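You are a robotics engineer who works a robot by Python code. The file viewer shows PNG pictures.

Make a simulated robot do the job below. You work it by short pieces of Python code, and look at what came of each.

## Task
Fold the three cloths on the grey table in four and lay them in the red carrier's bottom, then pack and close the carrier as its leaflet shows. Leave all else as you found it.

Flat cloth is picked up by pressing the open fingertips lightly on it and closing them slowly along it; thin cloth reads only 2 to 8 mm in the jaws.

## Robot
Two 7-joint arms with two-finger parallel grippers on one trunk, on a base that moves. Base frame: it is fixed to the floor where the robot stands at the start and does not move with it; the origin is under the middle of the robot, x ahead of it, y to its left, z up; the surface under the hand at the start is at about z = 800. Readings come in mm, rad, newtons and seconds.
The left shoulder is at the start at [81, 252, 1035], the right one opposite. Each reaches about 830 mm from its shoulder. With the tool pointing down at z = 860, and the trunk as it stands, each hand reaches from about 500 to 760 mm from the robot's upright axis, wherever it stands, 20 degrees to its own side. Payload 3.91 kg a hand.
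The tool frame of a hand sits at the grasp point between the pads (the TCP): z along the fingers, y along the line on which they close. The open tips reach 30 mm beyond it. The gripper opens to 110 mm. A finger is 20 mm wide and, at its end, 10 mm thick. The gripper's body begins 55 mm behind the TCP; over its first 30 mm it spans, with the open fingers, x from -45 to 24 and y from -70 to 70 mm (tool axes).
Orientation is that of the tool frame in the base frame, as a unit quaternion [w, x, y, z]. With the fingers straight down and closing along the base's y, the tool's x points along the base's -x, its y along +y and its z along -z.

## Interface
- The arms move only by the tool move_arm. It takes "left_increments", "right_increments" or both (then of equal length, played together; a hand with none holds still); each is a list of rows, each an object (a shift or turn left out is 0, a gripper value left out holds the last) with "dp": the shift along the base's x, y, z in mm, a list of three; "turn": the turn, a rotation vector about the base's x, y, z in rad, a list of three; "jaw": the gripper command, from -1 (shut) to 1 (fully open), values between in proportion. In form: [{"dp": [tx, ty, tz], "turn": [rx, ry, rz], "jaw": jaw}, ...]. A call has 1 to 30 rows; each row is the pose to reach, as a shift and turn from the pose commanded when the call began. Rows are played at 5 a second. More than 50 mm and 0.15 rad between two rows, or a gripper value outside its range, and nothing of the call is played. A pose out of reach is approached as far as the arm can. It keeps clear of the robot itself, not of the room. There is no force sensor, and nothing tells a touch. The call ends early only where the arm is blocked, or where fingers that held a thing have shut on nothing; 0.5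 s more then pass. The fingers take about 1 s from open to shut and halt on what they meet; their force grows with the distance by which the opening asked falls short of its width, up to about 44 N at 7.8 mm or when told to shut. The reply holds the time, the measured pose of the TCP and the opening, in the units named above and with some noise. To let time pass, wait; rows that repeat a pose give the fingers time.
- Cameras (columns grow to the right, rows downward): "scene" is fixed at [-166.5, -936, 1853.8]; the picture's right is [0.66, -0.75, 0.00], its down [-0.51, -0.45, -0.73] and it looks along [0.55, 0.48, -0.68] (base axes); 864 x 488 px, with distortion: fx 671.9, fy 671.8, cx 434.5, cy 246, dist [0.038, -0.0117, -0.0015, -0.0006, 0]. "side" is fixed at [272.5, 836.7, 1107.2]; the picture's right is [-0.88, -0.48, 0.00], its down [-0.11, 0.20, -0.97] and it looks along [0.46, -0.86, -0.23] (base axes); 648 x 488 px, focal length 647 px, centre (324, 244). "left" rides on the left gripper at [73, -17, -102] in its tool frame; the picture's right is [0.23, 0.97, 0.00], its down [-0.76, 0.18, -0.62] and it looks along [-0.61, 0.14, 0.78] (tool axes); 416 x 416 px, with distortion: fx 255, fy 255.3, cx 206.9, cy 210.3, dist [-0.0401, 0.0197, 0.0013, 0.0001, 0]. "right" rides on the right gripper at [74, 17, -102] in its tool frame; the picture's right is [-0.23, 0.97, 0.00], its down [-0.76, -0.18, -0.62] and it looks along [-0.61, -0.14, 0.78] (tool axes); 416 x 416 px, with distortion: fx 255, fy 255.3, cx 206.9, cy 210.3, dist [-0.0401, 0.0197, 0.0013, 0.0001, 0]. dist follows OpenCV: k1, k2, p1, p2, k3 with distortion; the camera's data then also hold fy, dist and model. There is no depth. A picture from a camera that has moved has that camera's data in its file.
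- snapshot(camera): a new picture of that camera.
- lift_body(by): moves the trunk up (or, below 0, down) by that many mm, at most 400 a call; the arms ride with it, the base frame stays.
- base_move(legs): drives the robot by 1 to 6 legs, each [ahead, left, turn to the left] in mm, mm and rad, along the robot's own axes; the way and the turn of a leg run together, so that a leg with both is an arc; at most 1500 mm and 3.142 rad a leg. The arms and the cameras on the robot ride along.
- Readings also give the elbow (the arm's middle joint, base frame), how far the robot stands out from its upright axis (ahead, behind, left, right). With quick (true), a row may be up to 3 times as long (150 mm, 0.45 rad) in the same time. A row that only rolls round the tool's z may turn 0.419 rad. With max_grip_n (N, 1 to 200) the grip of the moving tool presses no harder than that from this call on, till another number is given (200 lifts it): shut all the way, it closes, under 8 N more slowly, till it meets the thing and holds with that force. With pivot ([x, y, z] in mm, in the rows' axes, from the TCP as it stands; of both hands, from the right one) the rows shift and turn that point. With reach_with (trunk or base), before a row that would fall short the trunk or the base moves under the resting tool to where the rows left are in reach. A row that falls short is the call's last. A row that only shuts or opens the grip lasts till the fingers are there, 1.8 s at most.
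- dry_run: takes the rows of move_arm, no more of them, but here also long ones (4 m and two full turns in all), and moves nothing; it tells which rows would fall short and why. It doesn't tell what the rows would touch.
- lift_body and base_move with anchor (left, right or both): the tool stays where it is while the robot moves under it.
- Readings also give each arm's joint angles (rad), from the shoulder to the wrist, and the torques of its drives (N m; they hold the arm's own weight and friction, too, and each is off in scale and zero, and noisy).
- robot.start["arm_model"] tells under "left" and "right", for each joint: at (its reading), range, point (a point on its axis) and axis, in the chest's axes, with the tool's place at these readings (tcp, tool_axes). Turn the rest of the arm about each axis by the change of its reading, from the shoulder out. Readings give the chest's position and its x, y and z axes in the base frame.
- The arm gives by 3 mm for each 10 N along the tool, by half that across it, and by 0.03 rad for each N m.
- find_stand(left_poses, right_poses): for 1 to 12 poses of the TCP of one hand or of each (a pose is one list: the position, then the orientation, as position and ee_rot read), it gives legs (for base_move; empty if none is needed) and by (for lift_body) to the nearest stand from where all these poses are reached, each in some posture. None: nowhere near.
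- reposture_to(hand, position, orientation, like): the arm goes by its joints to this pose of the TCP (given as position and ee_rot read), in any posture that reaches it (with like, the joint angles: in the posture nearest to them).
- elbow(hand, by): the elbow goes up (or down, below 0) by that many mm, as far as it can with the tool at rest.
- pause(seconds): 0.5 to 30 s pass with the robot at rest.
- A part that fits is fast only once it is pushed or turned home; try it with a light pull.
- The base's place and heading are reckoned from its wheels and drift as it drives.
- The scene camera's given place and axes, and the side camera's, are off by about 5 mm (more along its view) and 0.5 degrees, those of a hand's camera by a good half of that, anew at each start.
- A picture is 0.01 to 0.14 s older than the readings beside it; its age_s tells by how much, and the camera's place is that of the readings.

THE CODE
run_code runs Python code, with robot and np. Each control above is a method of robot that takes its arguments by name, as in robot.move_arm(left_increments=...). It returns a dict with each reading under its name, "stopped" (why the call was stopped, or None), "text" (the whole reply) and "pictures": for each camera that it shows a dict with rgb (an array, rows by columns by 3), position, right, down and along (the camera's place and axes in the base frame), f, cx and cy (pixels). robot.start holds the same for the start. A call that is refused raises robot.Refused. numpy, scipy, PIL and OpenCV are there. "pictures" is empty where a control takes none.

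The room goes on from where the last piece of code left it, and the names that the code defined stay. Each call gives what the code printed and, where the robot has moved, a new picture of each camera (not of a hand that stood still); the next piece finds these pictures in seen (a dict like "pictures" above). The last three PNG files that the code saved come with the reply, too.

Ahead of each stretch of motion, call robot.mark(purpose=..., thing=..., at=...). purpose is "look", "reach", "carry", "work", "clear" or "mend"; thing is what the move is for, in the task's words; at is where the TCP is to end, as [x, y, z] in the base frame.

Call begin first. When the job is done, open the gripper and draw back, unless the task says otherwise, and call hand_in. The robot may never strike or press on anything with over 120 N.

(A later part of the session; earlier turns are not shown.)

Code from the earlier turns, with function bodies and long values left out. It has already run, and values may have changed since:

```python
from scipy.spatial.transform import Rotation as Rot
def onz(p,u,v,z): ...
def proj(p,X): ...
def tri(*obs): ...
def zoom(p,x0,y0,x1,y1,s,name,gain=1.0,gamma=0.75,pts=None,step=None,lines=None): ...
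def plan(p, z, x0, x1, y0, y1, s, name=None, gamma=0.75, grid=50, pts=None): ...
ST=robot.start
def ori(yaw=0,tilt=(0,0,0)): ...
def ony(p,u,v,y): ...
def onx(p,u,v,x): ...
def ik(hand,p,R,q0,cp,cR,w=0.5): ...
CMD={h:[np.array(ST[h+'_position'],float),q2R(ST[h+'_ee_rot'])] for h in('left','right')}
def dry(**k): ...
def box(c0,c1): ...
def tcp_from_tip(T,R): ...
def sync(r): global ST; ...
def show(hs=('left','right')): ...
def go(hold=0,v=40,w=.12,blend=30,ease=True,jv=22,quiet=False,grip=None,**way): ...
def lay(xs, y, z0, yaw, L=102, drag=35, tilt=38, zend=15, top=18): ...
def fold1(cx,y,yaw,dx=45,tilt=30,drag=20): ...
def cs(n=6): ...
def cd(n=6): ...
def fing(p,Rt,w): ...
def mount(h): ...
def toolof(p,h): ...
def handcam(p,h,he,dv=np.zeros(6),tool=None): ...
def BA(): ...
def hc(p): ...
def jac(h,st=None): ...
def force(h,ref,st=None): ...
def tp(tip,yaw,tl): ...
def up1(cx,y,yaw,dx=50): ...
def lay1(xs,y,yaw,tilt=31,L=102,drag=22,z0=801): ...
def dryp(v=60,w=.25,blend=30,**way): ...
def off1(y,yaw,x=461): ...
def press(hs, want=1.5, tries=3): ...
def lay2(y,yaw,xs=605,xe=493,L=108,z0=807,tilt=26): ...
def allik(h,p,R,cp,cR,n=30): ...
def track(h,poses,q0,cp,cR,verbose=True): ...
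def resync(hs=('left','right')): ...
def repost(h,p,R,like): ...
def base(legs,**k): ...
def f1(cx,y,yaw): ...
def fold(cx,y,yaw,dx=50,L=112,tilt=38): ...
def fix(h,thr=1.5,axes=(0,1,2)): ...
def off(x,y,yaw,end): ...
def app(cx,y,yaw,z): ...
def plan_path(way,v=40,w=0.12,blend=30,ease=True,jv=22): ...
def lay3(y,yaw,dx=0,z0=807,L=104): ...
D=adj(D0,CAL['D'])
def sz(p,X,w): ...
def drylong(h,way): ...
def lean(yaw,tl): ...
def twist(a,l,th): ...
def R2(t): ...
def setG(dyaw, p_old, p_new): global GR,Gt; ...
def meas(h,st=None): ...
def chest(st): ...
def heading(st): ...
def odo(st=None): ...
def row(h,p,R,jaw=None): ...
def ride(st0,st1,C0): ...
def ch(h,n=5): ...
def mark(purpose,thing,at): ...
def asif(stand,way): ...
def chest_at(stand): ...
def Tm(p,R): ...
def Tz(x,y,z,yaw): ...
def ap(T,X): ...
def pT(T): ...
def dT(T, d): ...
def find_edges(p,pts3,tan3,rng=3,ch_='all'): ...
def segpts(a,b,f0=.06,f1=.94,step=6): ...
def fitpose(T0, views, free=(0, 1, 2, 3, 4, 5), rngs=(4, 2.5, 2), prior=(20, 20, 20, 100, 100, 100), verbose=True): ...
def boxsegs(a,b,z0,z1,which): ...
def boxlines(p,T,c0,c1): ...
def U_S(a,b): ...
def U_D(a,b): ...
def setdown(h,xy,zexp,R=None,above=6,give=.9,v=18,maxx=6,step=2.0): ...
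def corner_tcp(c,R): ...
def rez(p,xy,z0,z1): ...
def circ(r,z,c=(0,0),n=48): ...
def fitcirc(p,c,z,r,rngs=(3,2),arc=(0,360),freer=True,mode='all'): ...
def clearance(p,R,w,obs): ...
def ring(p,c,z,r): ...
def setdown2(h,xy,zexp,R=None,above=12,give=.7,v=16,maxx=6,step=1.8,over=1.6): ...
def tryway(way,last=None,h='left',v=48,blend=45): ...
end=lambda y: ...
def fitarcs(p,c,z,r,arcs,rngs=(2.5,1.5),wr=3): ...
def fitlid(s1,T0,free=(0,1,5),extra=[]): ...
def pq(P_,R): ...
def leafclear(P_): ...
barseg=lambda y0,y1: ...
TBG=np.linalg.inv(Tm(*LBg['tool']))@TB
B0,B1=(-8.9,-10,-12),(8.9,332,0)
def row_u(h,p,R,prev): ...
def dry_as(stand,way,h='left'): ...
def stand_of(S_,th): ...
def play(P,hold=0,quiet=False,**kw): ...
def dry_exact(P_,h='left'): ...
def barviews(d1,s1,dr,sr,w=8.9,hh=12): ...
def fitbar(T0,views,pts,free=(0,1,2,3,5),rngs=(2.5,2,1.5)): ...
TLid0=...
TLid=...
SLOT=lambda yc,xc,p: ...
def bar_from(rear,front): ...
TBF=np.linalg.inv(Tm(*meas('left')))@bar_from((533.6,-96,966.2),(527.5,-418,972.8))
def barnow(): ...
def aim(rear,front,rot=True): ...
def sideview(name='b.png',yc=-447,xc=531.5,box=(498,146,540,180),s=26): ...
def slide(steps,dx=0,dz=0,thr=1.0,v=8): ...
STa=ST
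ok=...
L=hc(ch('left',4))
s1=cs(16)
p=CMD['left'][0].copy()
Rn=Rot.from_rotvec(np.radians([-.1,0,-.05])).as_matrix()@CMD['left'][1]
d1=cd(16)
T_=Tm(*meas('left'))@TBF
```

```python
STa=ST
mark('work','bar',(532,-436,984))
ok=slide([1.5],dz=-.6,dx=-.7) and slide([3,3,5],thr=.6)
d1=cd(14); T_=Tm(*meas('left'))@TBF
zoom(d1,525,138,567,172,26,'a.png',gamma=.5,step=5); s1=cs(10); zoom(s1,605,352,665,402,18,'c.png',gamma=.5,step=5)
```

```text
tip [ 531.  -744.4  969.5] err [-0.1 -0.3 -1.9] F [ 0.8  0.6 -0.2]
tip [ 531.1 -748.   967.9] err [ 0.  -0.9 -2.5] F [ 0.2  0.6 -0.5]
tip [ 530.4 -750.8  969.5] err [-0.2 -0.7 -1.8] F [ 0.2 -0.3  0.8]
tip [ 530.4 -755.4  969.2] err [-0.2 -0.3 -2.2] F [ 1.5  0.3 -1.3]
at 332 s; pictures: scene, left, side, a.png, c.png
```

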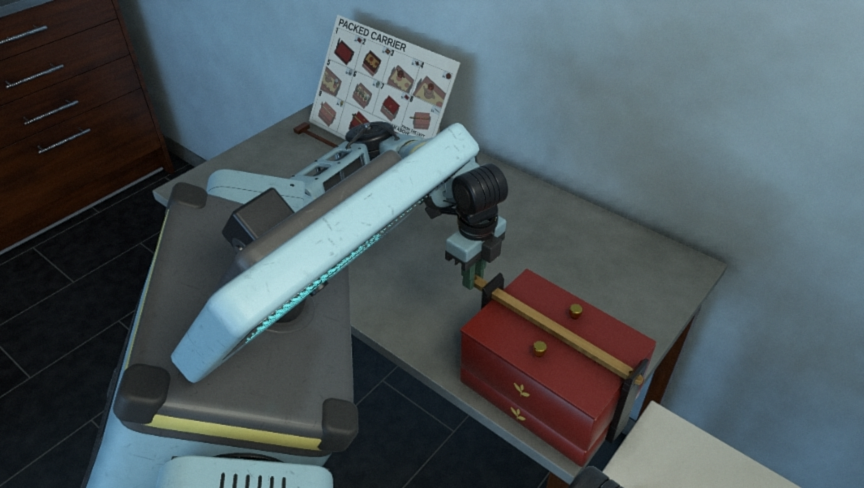

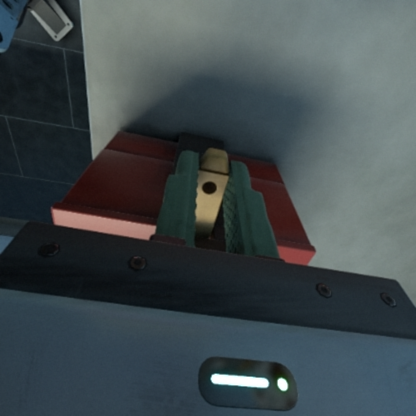

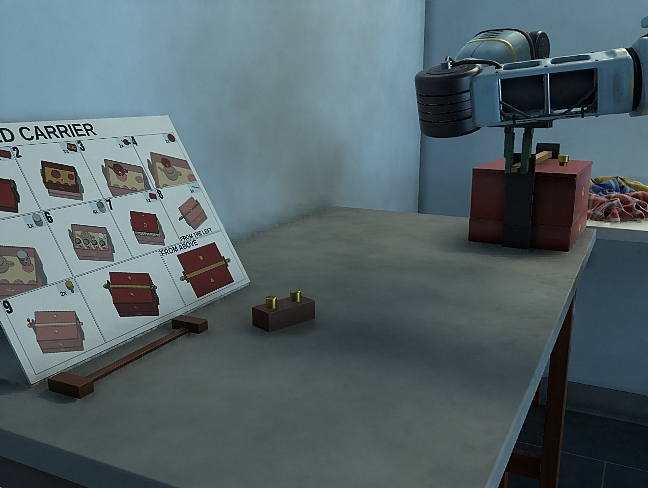

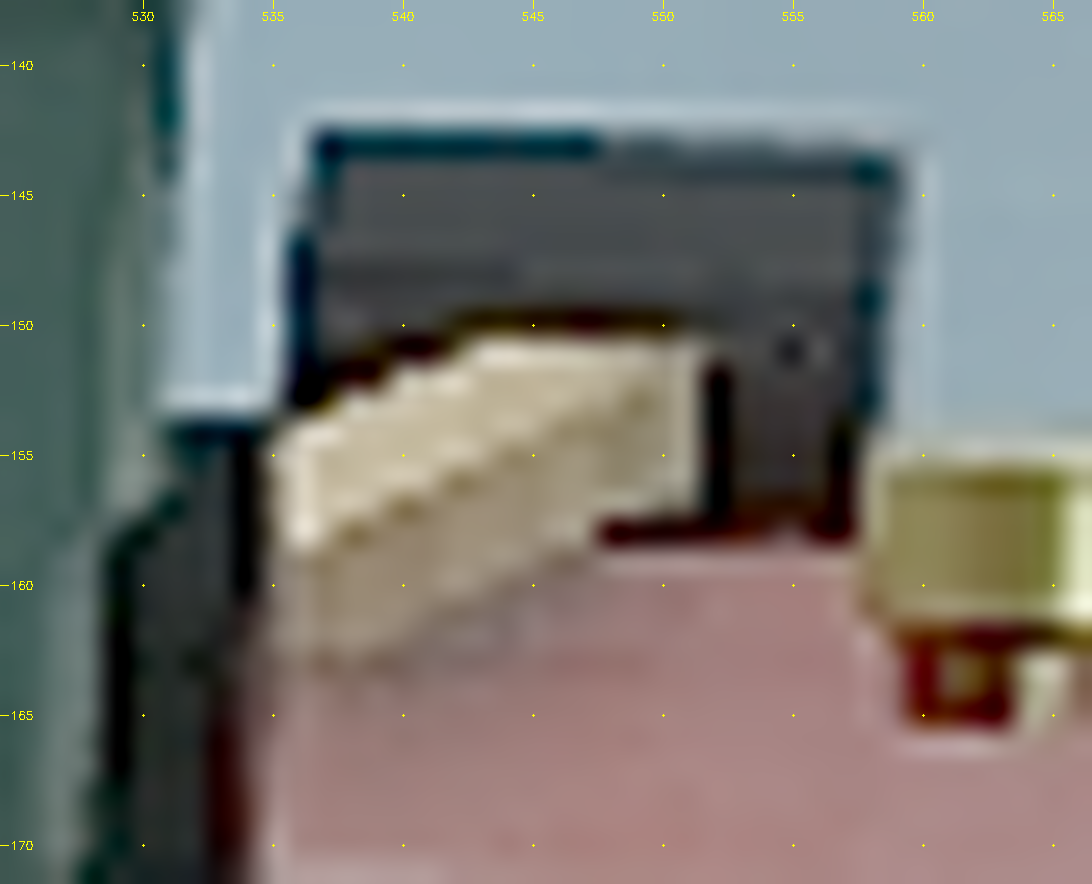

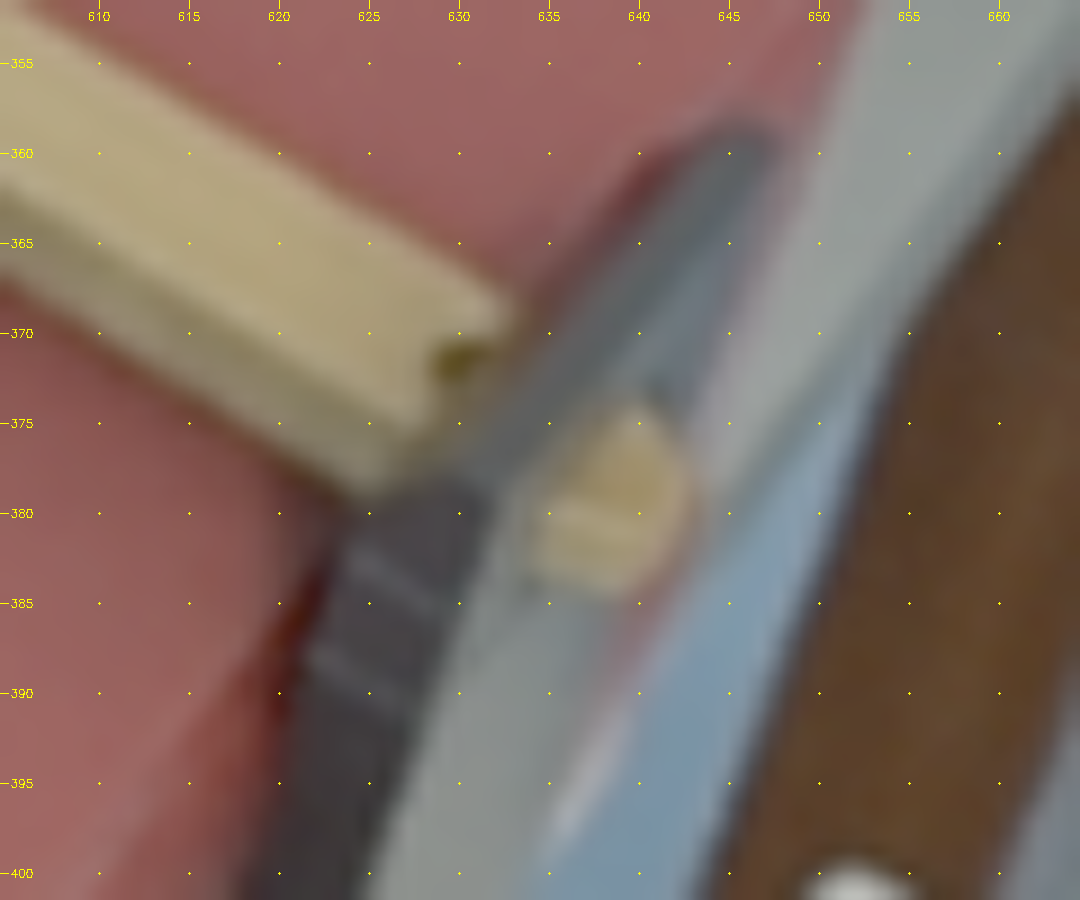

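```python
ok=slide([8,14],thr=.6,dz=-.4,v=7)
s1=cs(14); L=hc(ch('left',5)); T_=Tm(*meas('left'))@TBF
zoom(s1,610,352,670,402,18,'c.png',gamma=.5,step=5)
zoom(L,110,100,320,280,5,'a.png',gamma=.5)
print(L['tool'][0], pT(Tm(*L['tool'])@TBG))
```

```text
tip [ 529.8 -763.5  969.4] err [-0.3 -0.4 -1.3] F [ 1.4  0.8 -0.4]
tip [ 530.  -777.   968.8] err [-0.1  0.1 -2.2] F [ 0.7  1.9 -2.5]
[ 531.9 -433.8  984. ] ([531.0, -435.6, 969.5], [0.88, -0.59, 179.88])
at 334 s; pictures: scene, left, side, c.png, a.png
```

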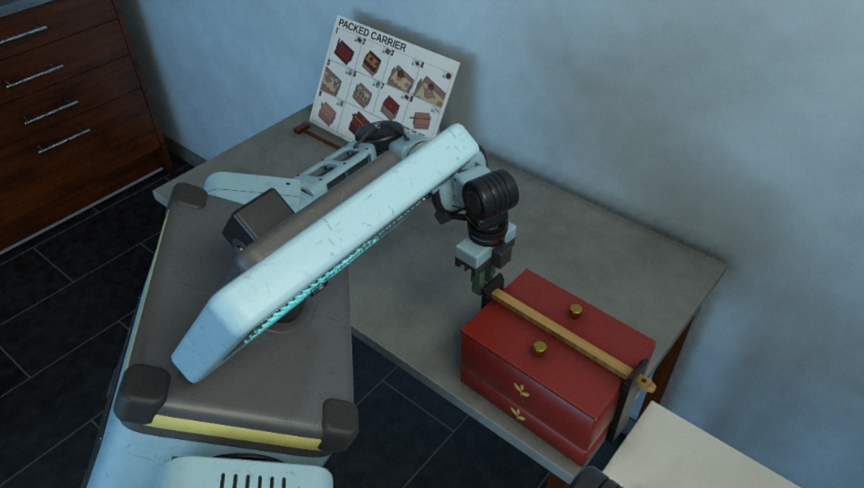

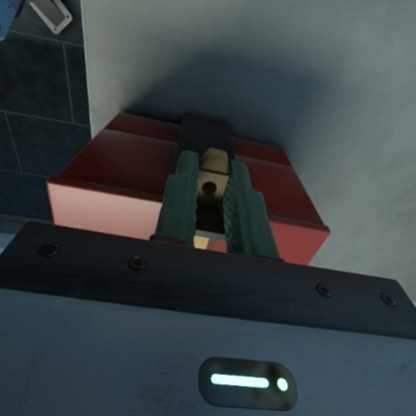

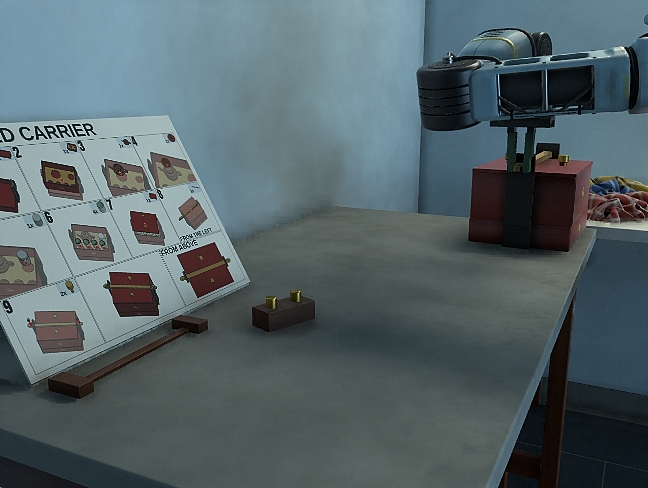

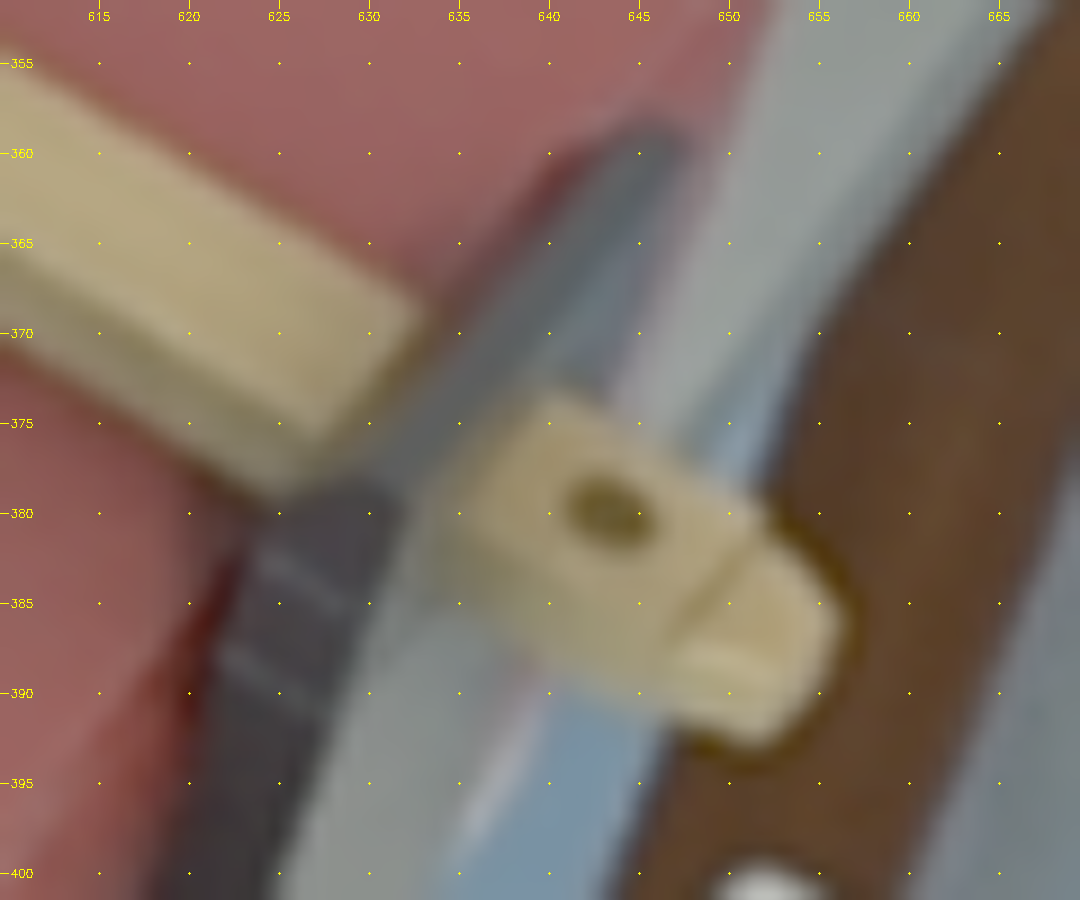

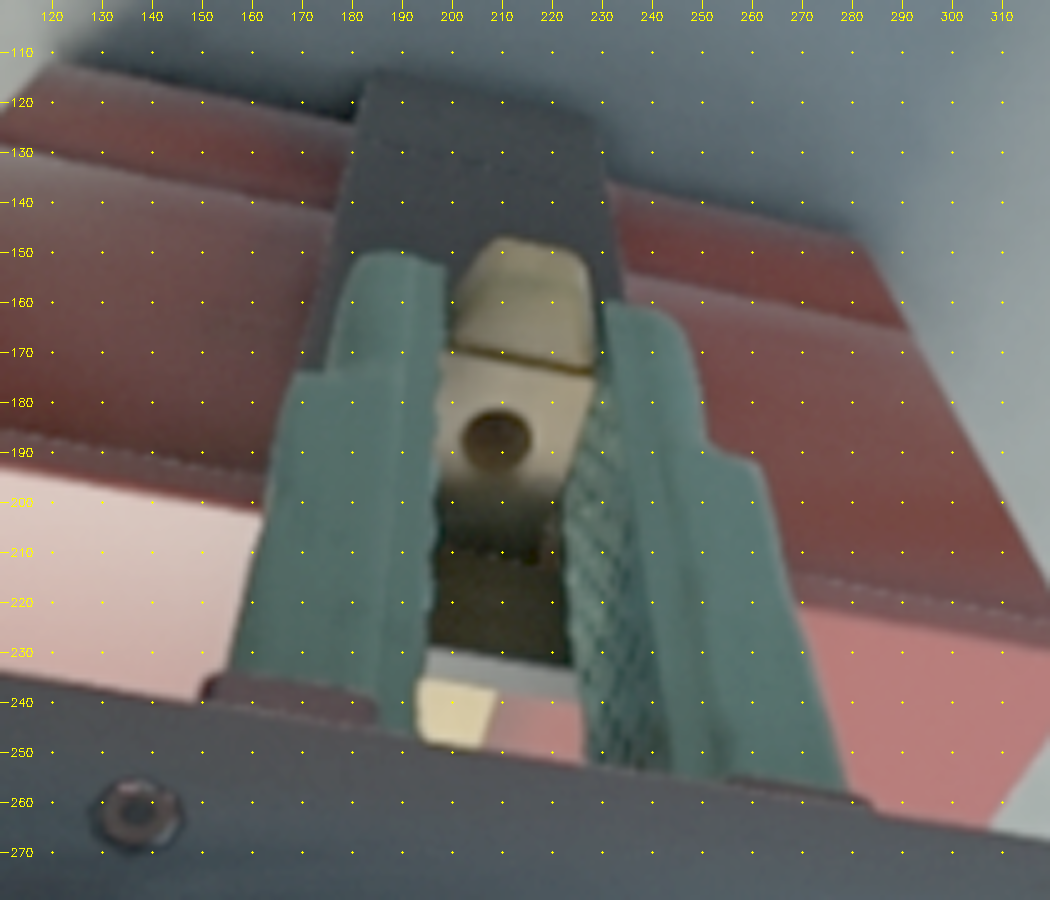

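```python
zt=L['tool'][0][2]-14.5
print('rear hole',onz(L,208.7,187.8,zt),'slot top edge',onz(L,208,210.6,zt+2),'upright top outer',onz(L,210,231,zt+20),'inner top',onz(L,210,237.7,zt+20))
print('lid left edge',onz(L,150,200.6,zt-15.5),onz(L,290,224.5,zt-15.5))
print('upright edges',ony(L,172,160,-454),ony(L,233.5,152,-454))
print('front hole',onz(s1,643.3,380,967.3),'face',onz(s1,636.3,376.3,967.3))
```

```text
rear hole [ 531.3 -435.9  969.5] slot top edge [ 534.4 -450.3  971.5] upright top outer [ 535.4 -449.8  989.5] inner top [ 536.6 -454.6  989.5]
lid left edge [ 498.3 -464.6  954. ] [ 596.9 -462.   954. ]
upright edges [ 506.5 -454.   912.2] [ 559.1 -454.   871.8]
front hole [ 531.4 -759.1  967.3] face [ 530.4 -747.2  967.3]
at 334 s; pictures: none, as the robot has not moved
```

```python
p=CMD['left'][0].copy()
go(left=[(p+[0,-1.1,-1.6],None)],quiet=True)
mark('mend','red carrier',(533,-380,990))
Rv=ori(-89.6)
go(left=[(None,None,44),((533,-437,989),Rv,70),((533,-452,990),Rv,70)],jv=30,v=10,blend=0)
L=hc(ch('left',4))
zoom(L,60,80,360,280,3.6,'a.png',gamma=.5,lines=boxlines(L,np.eye(4),(506.5,-462,940),(559,-450,989.5)))
s1=cs(6); zoom(s1,440,230,680,420,4.6,'c.png',gamma=.6)
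```

```text
rows 5 clock 336.2 chest [64.6, -381.9, 1141.6]
left at [ 533.1 -453.3  988.2] err [ 0.1 -1.3 -1.8] rot err(mrad) [ 2.8  0.1 -0.1] open 69.4 q [1.84, 0.92, -1.18, 2.06, 1.57, -1.83, 0.27] tq [13.77, 1.34, 7.9, -0.7, -0.18, -0.03, -0.09]
at 336 s; pictures: scene, left, side, a.png, c.png
```

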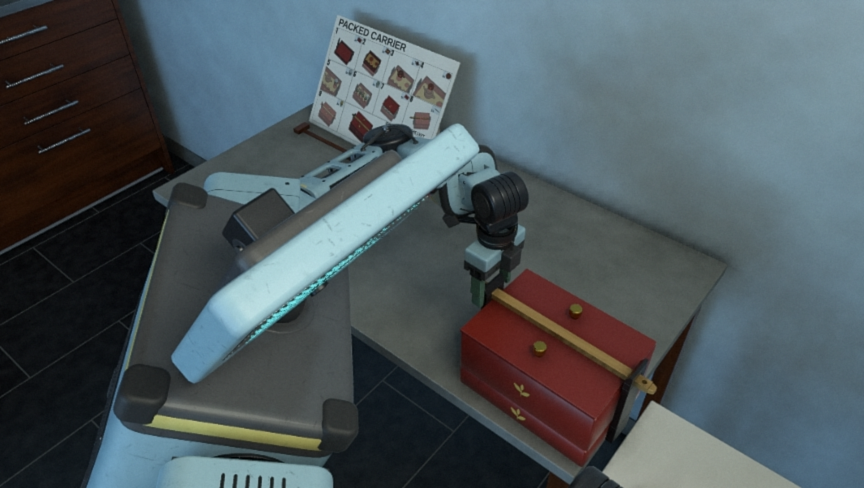

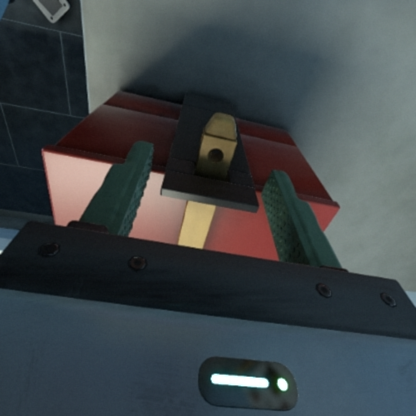

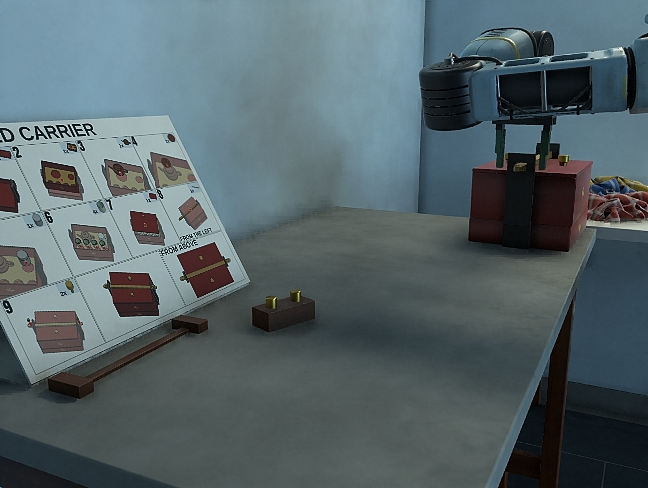

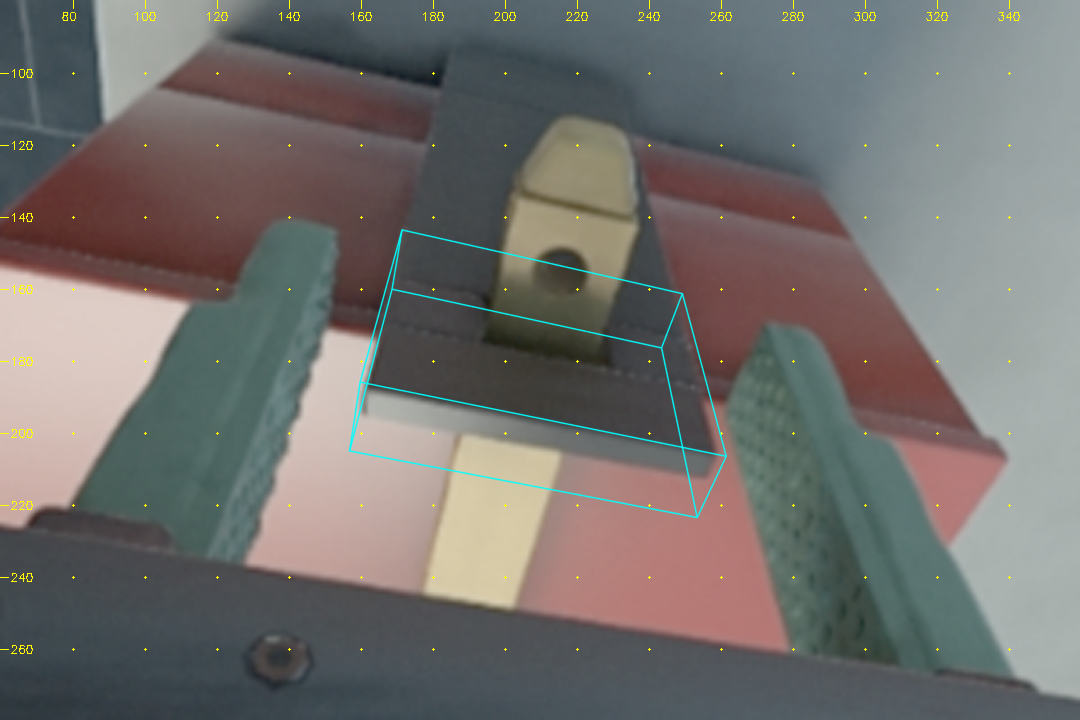

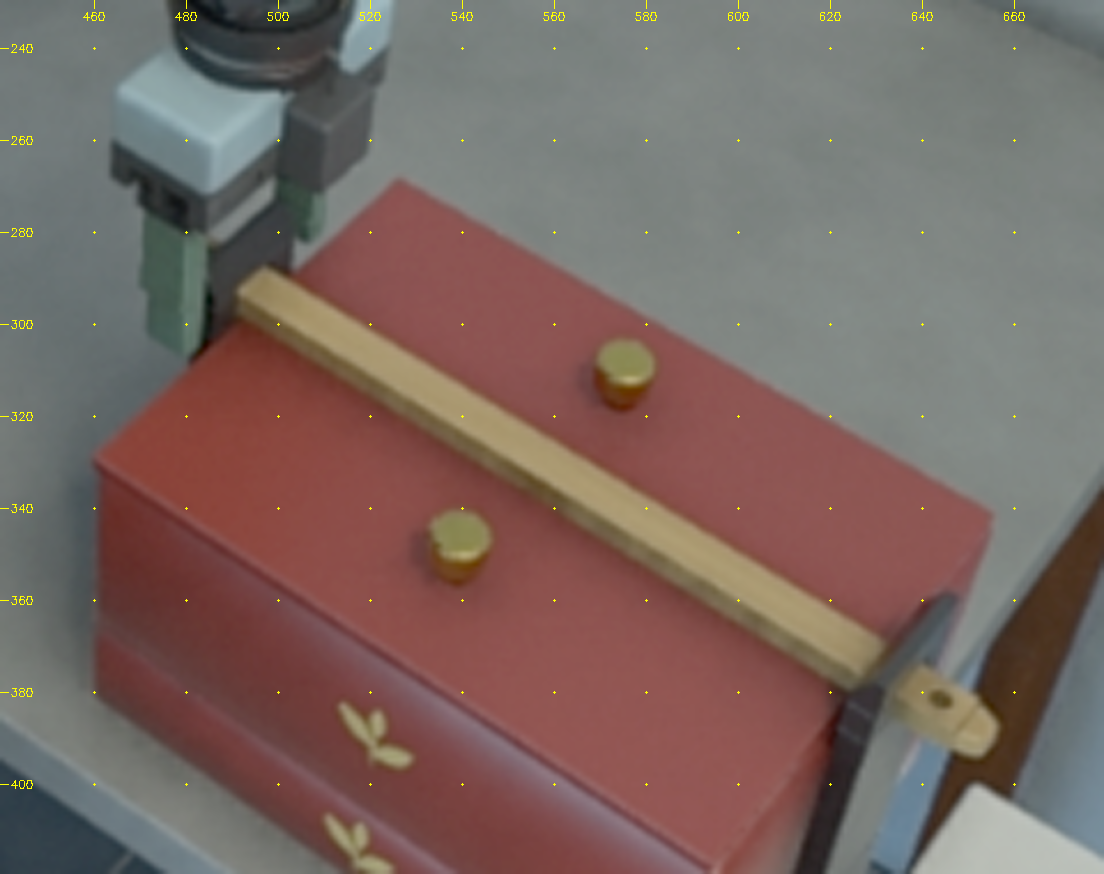

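```python
go(left=[((532.5,-452,990),None,0)],jv=200,grip=35,hold=1)
STa=ST; p=CMD['left'][0].copy()
go(left=[(p+[0,9,0],None)],v=5); print(force('left',STa))
e=meas('left')[0]-CMD['left'][0]
if e[1]>-6.5:
    go(left=[(p+[.3,30,0],None)],v=8); print(force('left',STa))
s1=cs(8)
TLn=fitpose(Tz(529.7,-598+26,952,.2),[(s1,boxsegs(99.2,134,-7,0,[('tf',.03,.97),('tl',.03,.2),('tl',.85,.95)]),'red')],free=(0,1,5),rngs=(5,3,2))
zoom(s1,440,230,680,470,4.4,'c.png',gamma=.6,lines=boxlines(s1,TLn,(-99.2,-134,-7),(99.2,134,0)))
```

```text
rows 2 clock 337.3 chest [64.5, -382.0, 1141.6]
left at [ 532.9 -452.8  988.3] err [ 0.4 -0.8 -1.7] rot err(mrad) [ 0.   0.  -0.1] open 52.0 q [1.84, 0.92, -1.18, 2.06, 1.57, -1.83, 0.27] tq [13.2, 1.62, 8.02, -0.57, -0.07, 0.05, -0.13]
rows 2 clock 338.1 chest [64.7, -382.2, 1141.6]
left at [ 532.1 -446.   988.2] err [-0.4 -3.  -1.8] rot err(mrad) [-5.7 -0.2  2.7] open 52.0 q [1.83, 0.95, -1.17, 2.09, 1.58, -1.83, 0.27] tq [11.96, 3.83, 7.79, -0.1, 0.35, -1.15, -0.11]
(array([ 0.4, -7.4,  0. ]), 2.3)
rows 4 clock 339.2 chest [64.5, -383.6, 1141.5]
left at [ 532.3 -426.5  988. ] err [-0.5 -4.5 -2. ] rot err(mrad) [-5.7 -0.2 -0.1] open 52.0 q [1.82, 1.01, -1.15, 2.14, 1.59, -1.82, 0.26] tq [11.25, 5.0, 6.81, -0.01, 0.32, -1.94, -0.05]
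(array([  0.1, -11.2,   1.5]), 4.8)
fit ([529.2, -571.9, 952.0], [0.0, 0.0, 0.25]) shift [-0.5  0.1  0.   0.   0.   0.9] edge residuals [(41, 0.0), (5, 0.04), (3, -0.07)]
at 339 s; pictures: scene, left, side, c.png
```

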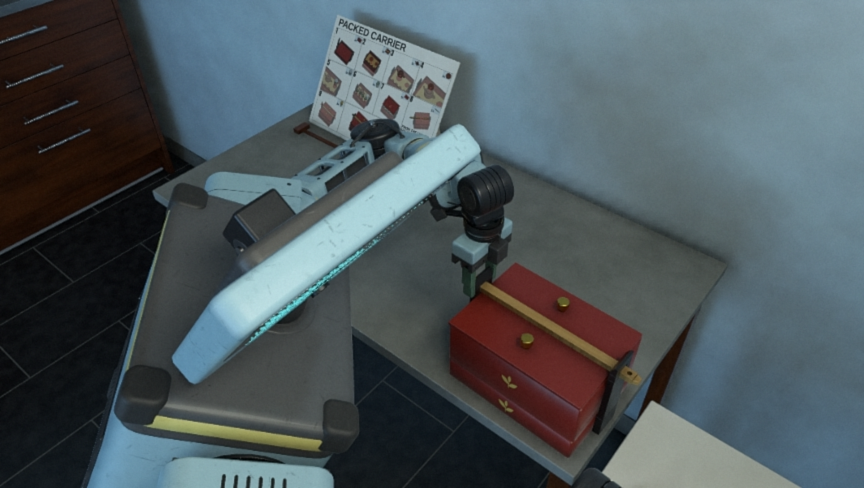

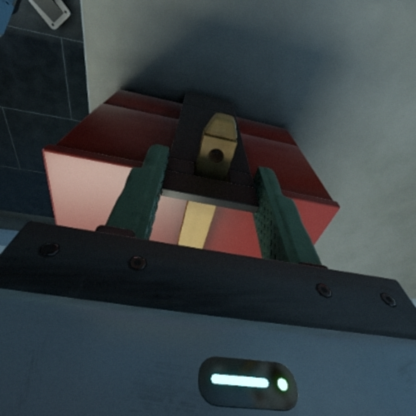

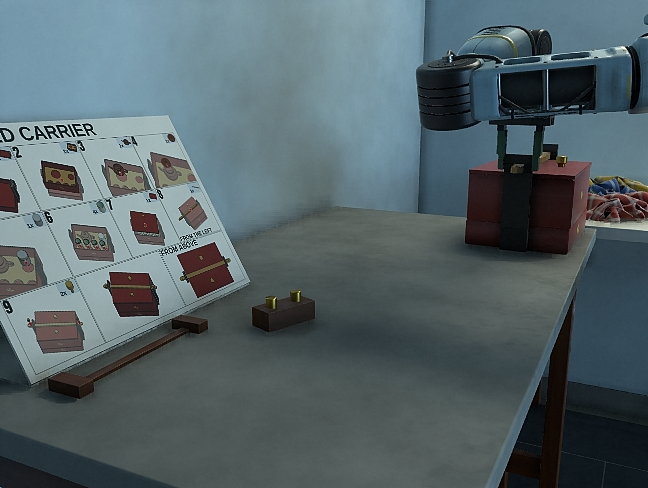

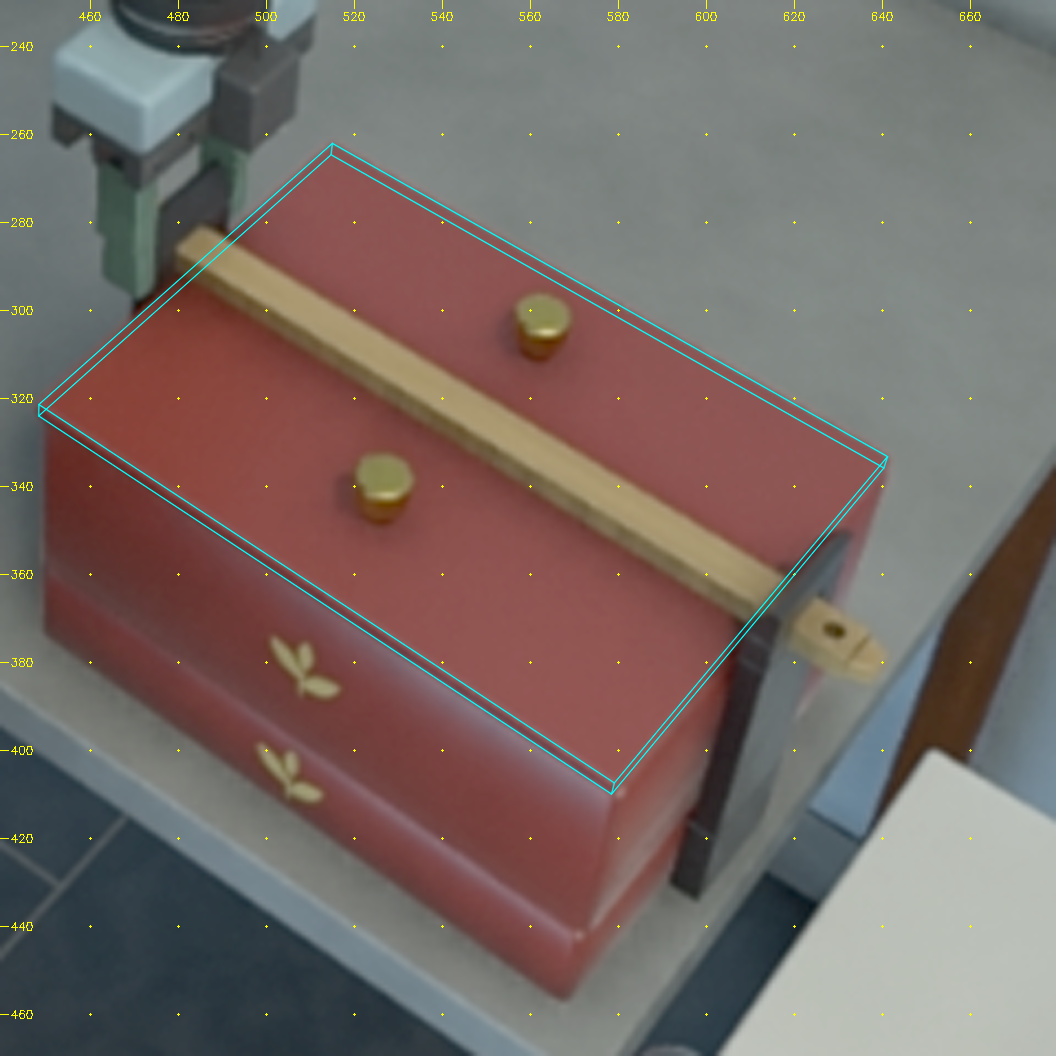

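```python
p=CMD['left'][0].copy()
go(left=[(p+[1.4,46,0],None,None,10)],quiet=True)
e=meas('left')[0]-CMD['left'][0]; print(e)
go(left=[(CMD['left'][0]+[0,e[1]+.3,0],None,None,5),(None,None,70)],jv=200,blend=0,hold=1)
s1=cs(10); L=hc(ch('left',4)); LH0=L
TLn=fitpose(Tz(530.5,-526,952,.2),[(s1,boxsegs(99.2,134,-7,0,[('tf',.03,.97),('tl',.03,.2),('tl',.85,.95)]),'red')],free=(0,1,5),rngs=(5,3,2))
zoom(s1,410,210,650,450,4.4,'c.png',gamma=.6,lines=boxlines(s1,TLid0,(-99.2,-134,-7),(99.2,134,0)))
print(fitcirc(L,onz(L,215.7,155,967)[:2],967,3.8,rngs=(1.5,1.2)),L['tool'][0])
zoom(L,130,90,300,250,6,'a.png',gamma=.5)
```

```text
[-0.8 -3.9 -2. ]
rows 3 clock 341.6 chest [64.3, -382.1, 1141.7]
left at [ 533.7 -379.4  988. ] err [-0.5  0.2 -2. ] rot err(mrad) [-5.7 -0.2 -0.1] open 70.0 q [1.79, 1.17, -1.12, 2.23, 1.62, -1.8, 0.2] tq [10.48, 2.07, 7.38, -0.9, -0.19, -0.04, -0.08]
fit ([530.5, -525.4, 952.0], [0.0, 0.0, 0.17]) shift [ 0.   0.6  0.   0.   0.  -0.5] edge residuals [(41, 0.0), (5, 0.03), (3, -0.04)]
(array([ 532.5, -365.7]), 4.06, 58, 0.07) [ 533.7 -379.7  988.3]
at 342 s; pictures: scene, left, side, c.png, a.png
```

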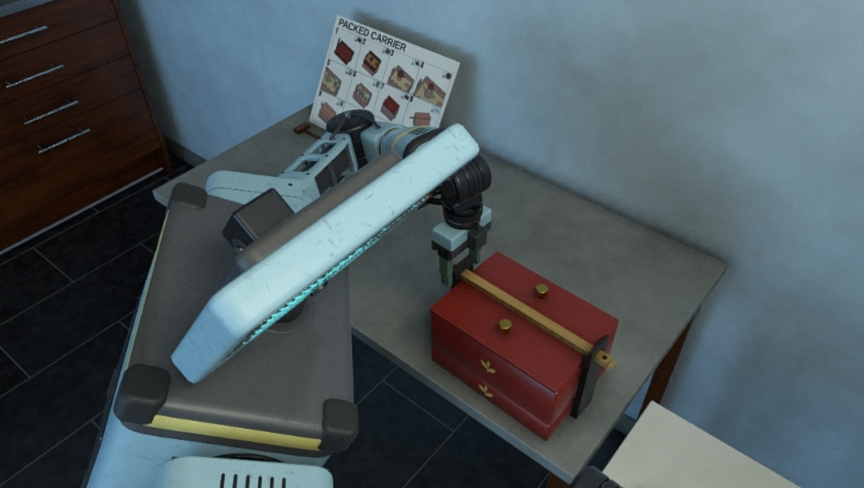

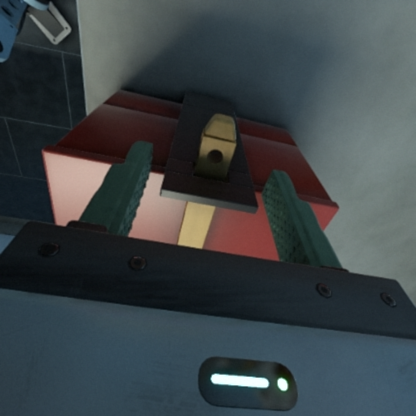

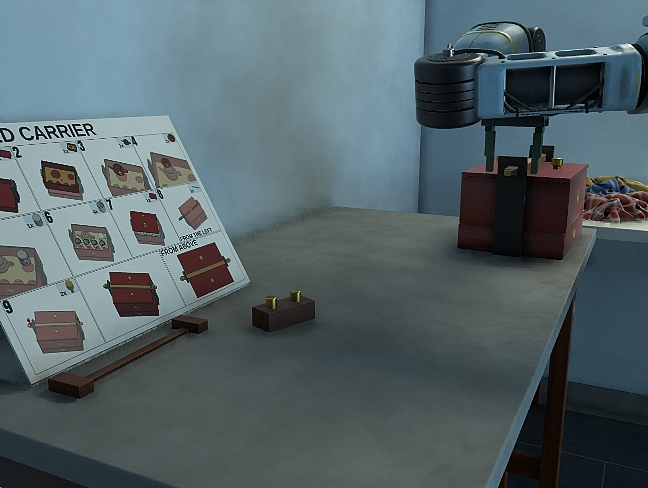

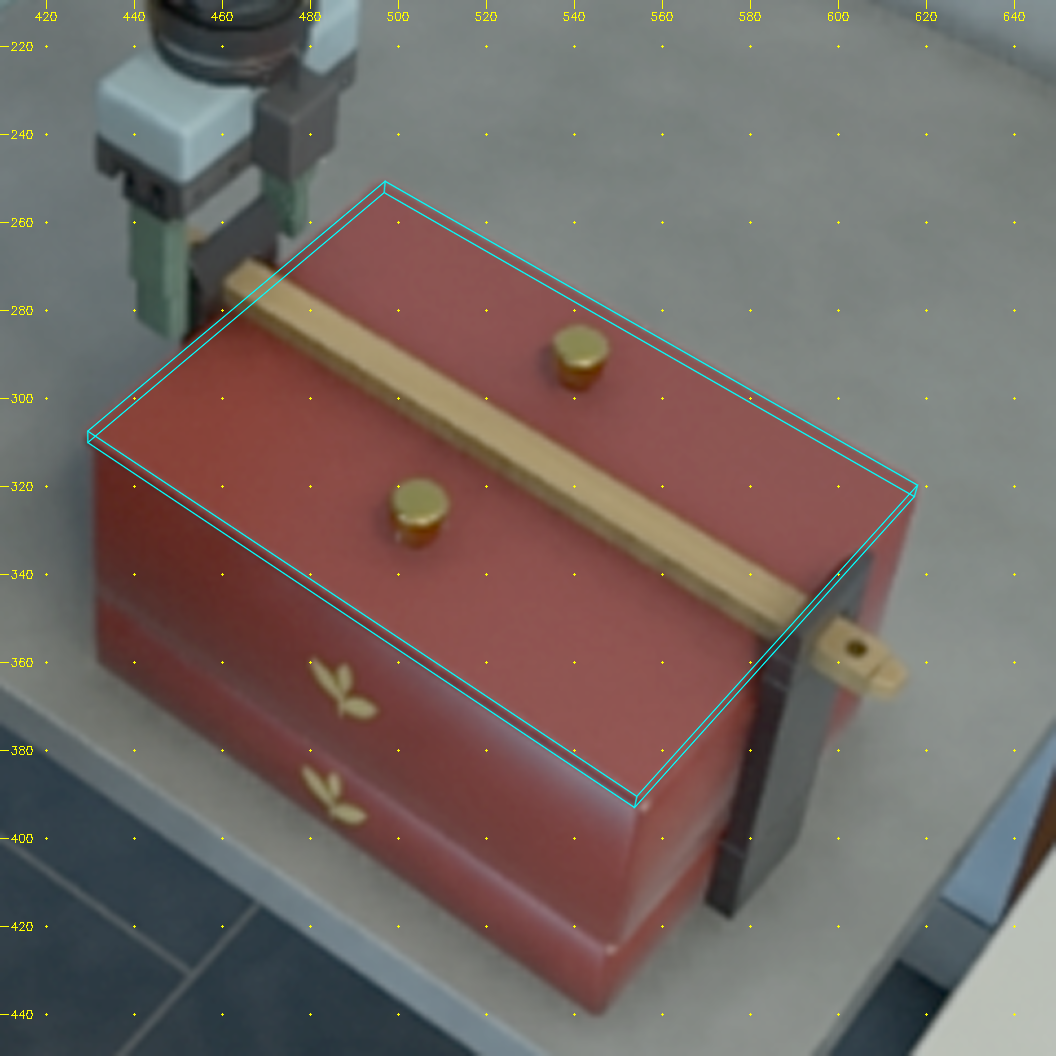

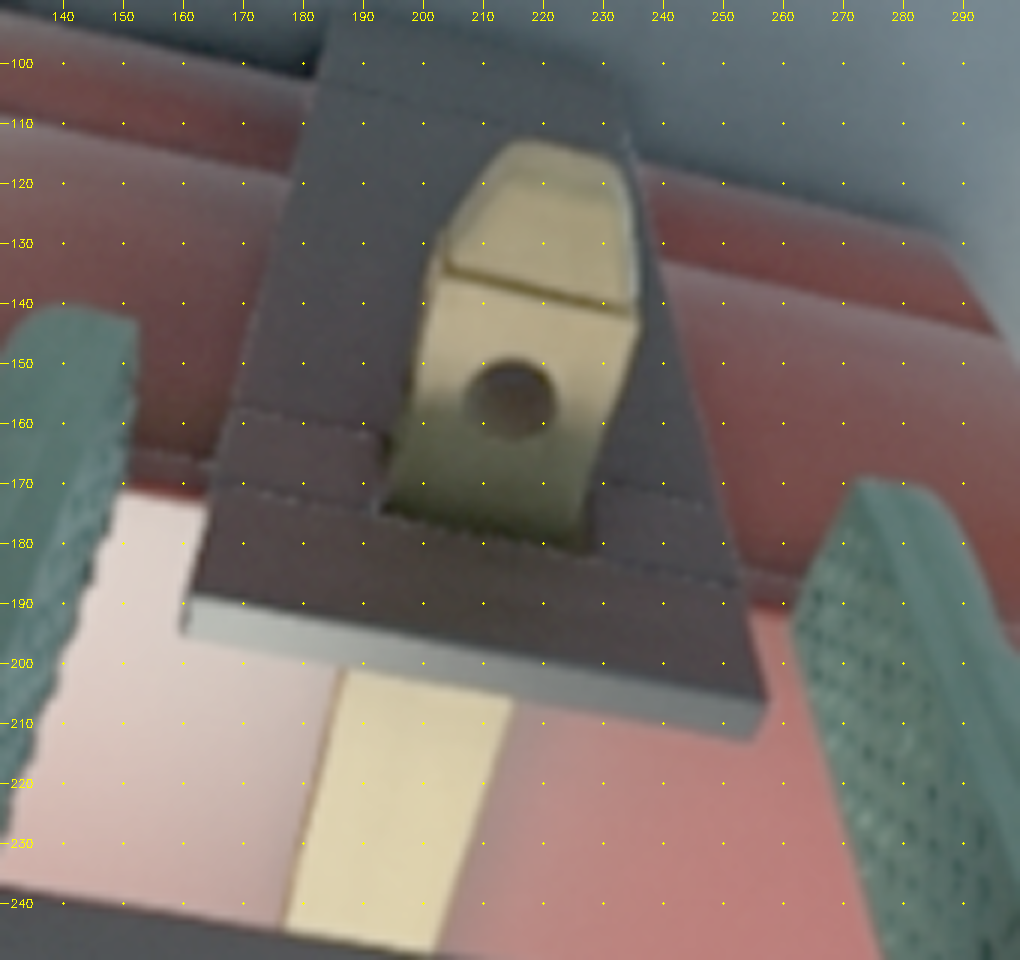

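```python
way=[((534,-335,1003),ori(-90),70,22),((640,-120,975),None,44,45),((705,113,905),None,36,40)]
P_=plan_path(dict(left=way),40,.12,25)['left']; print([tuple(np.round(p[0]).astype(int).tolist())+(round(p[2]),) for p in P_])
if dry_exact(P_+[(np.array([705,113,858.]),ori(-90))]):
    mark('reach','first pin',(704,114,859))
    go(left=way,blend=25)
    L=hc(ch('left',6)); LP=L
    plan(L,840,660,780,60,190,8,'a.png',gamma=.7,grid=10)
```

```text
[(534, -369, 993, 70), (534, -348, 999, 70), (541, -321, 1001, 68), (560, -282, 996, 64), (580, -242, 991, 59), (599, -203, 986, 54), (619, -163, 981, 49), (637, -124, 975, 44), (649, -87, 965, 43), (659, -51, 954, 42), (669, -14, 943, 40), (680, 22, 932, 39), (690, 58, 921, 38), (700, 95, 910, 37), (705, 113, 905, 36)]
every row is in reach
rows 15 clock 345.1 chest [64.5, -382.0, 1142.6]
left at [704.8 112.5 903. ] err [-0.2 -0.5 -2. ] rot err(mrad) [-7.2  4.   2.6] open 35.7 q [1.7, 1.91, -1.55, 1.25, 1.78, -1.33, -1.54] tq [-1.37, 7.02, 7.64, -2.49, -0.24, 0.15, -0.1]
at 345 s; pictures: scene, left, side, a.png
```

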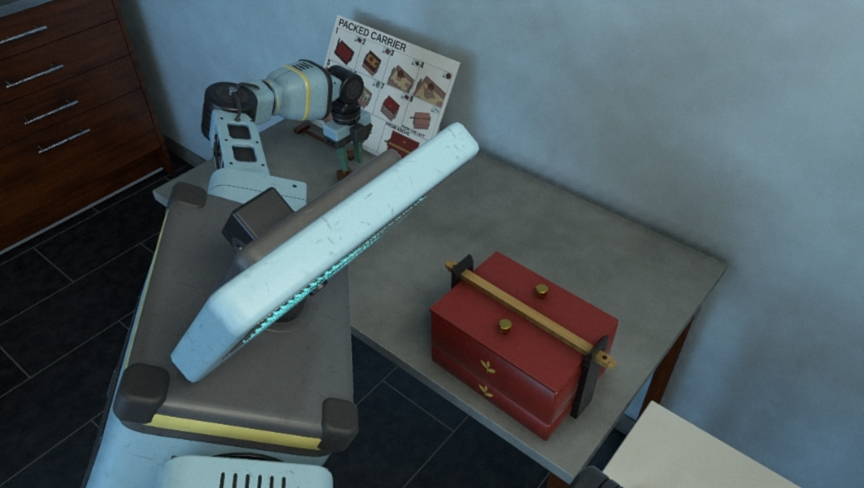

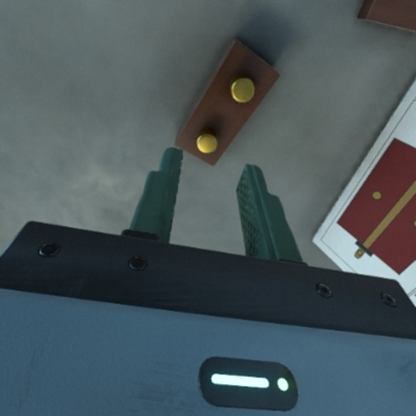

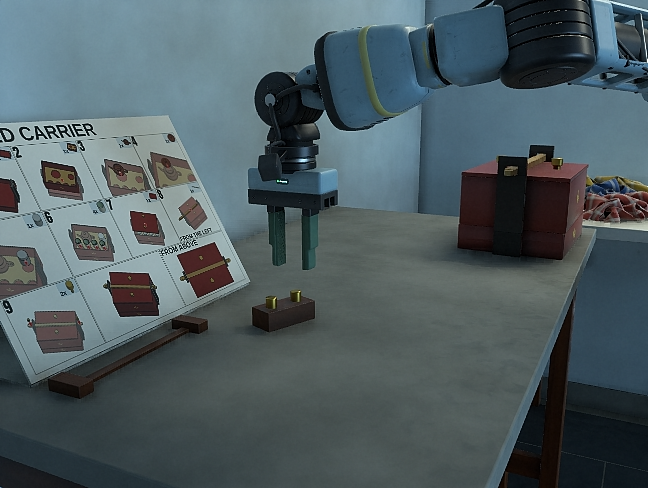

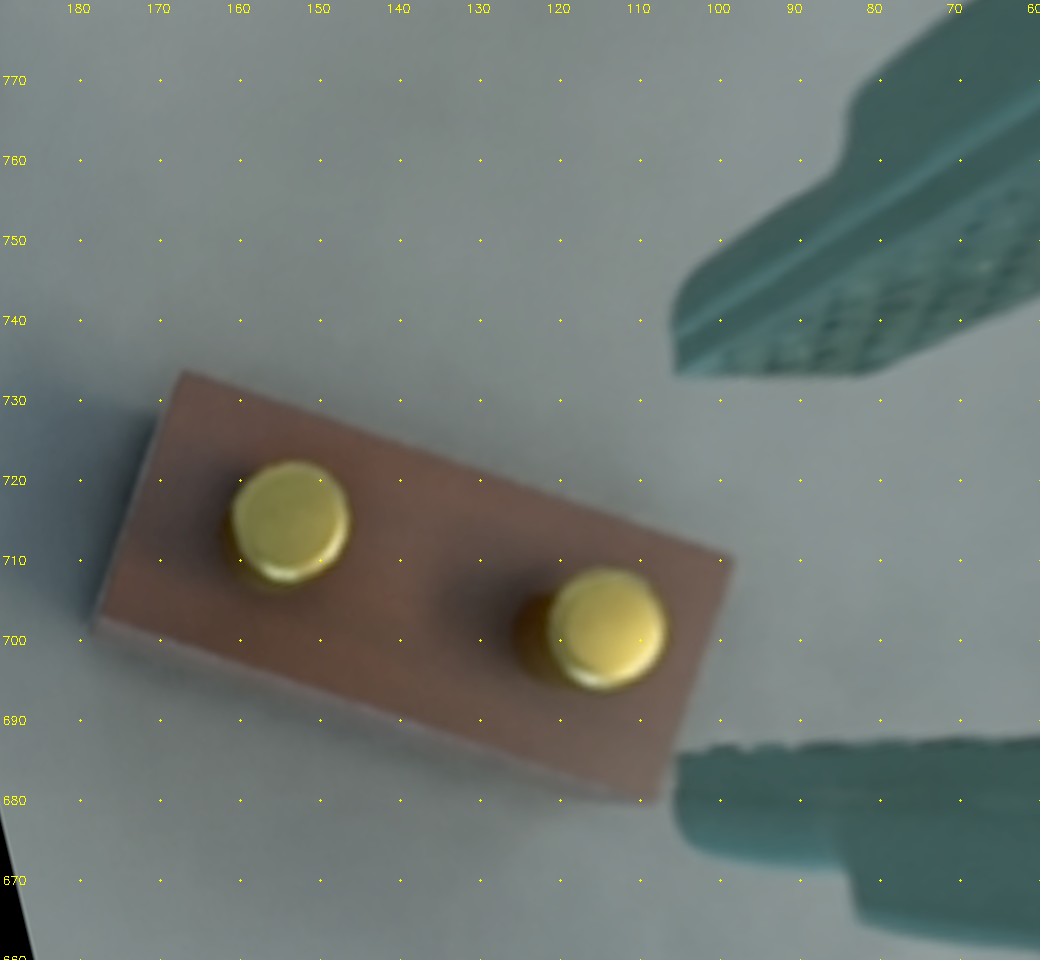

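```python
P2=fitcirc(L,(701.4,114.1),839.3,7.4,rngs=(1.5,1.2)); P1=fitcirc(L,(714.8,153.7),839.3,7.4,rngs=(1.5,1.2)); print(P2,P1)
print('block top',tri((D,267.8,312.6),(LP,*proj(LP,np.array([[703,177.6,840.]]))[0])))
go(left=[((P2[0][0]+.3,P2[0][1]+3.4,885),None,32),((P2[0][0]+.3,P2[0][1]+3.4,861.3),None,30)],v=20,quiet=True)
go(left=[(None,None,0)],jv=200,grip=200,hold=2)
L=hc(ch('left',5)); LPg=L; STg=ST; d1=cd(8)
print(fitcirc(L,P2[0],839.3,7.4,rngs=(1.5,1.2)),L['tool'][0])
zoom(L,130,100,300,260,6,'a.png',gamma=.6); zoom(d1,240,260,330,340,11,'b.png',gamma=.6,step=5)
```

```text
(array([701.6, 114.1]), 7.21, 60, 0.07) (array([715.1, 153.6]), 7.25, 60, 0.12)
block top (array([704.6, 177.2, 828.6]), [0.5, 0.5])
rows 3 clock 347.2 chest [64.3, -381.9, 1142.6]
left at [702.  117.  859.6] err [ 0.1 -0.5 -1.7] rot err(mrad) [-4.4  4.1  2.6] open 12.2 q [1.7, 1.88, -1.68, 1.22, 1.84, -1.2, -1.57] tq [-0.51, 7.05, 7.32, -2.67, -0.17, 0.02, -0.11]
(array([701.3, 114.5]), 7.16, 31, 0.07) [701.9 116.7 859.6]
at 347 s; pictures: scene, left, side, a.png, b.png
```

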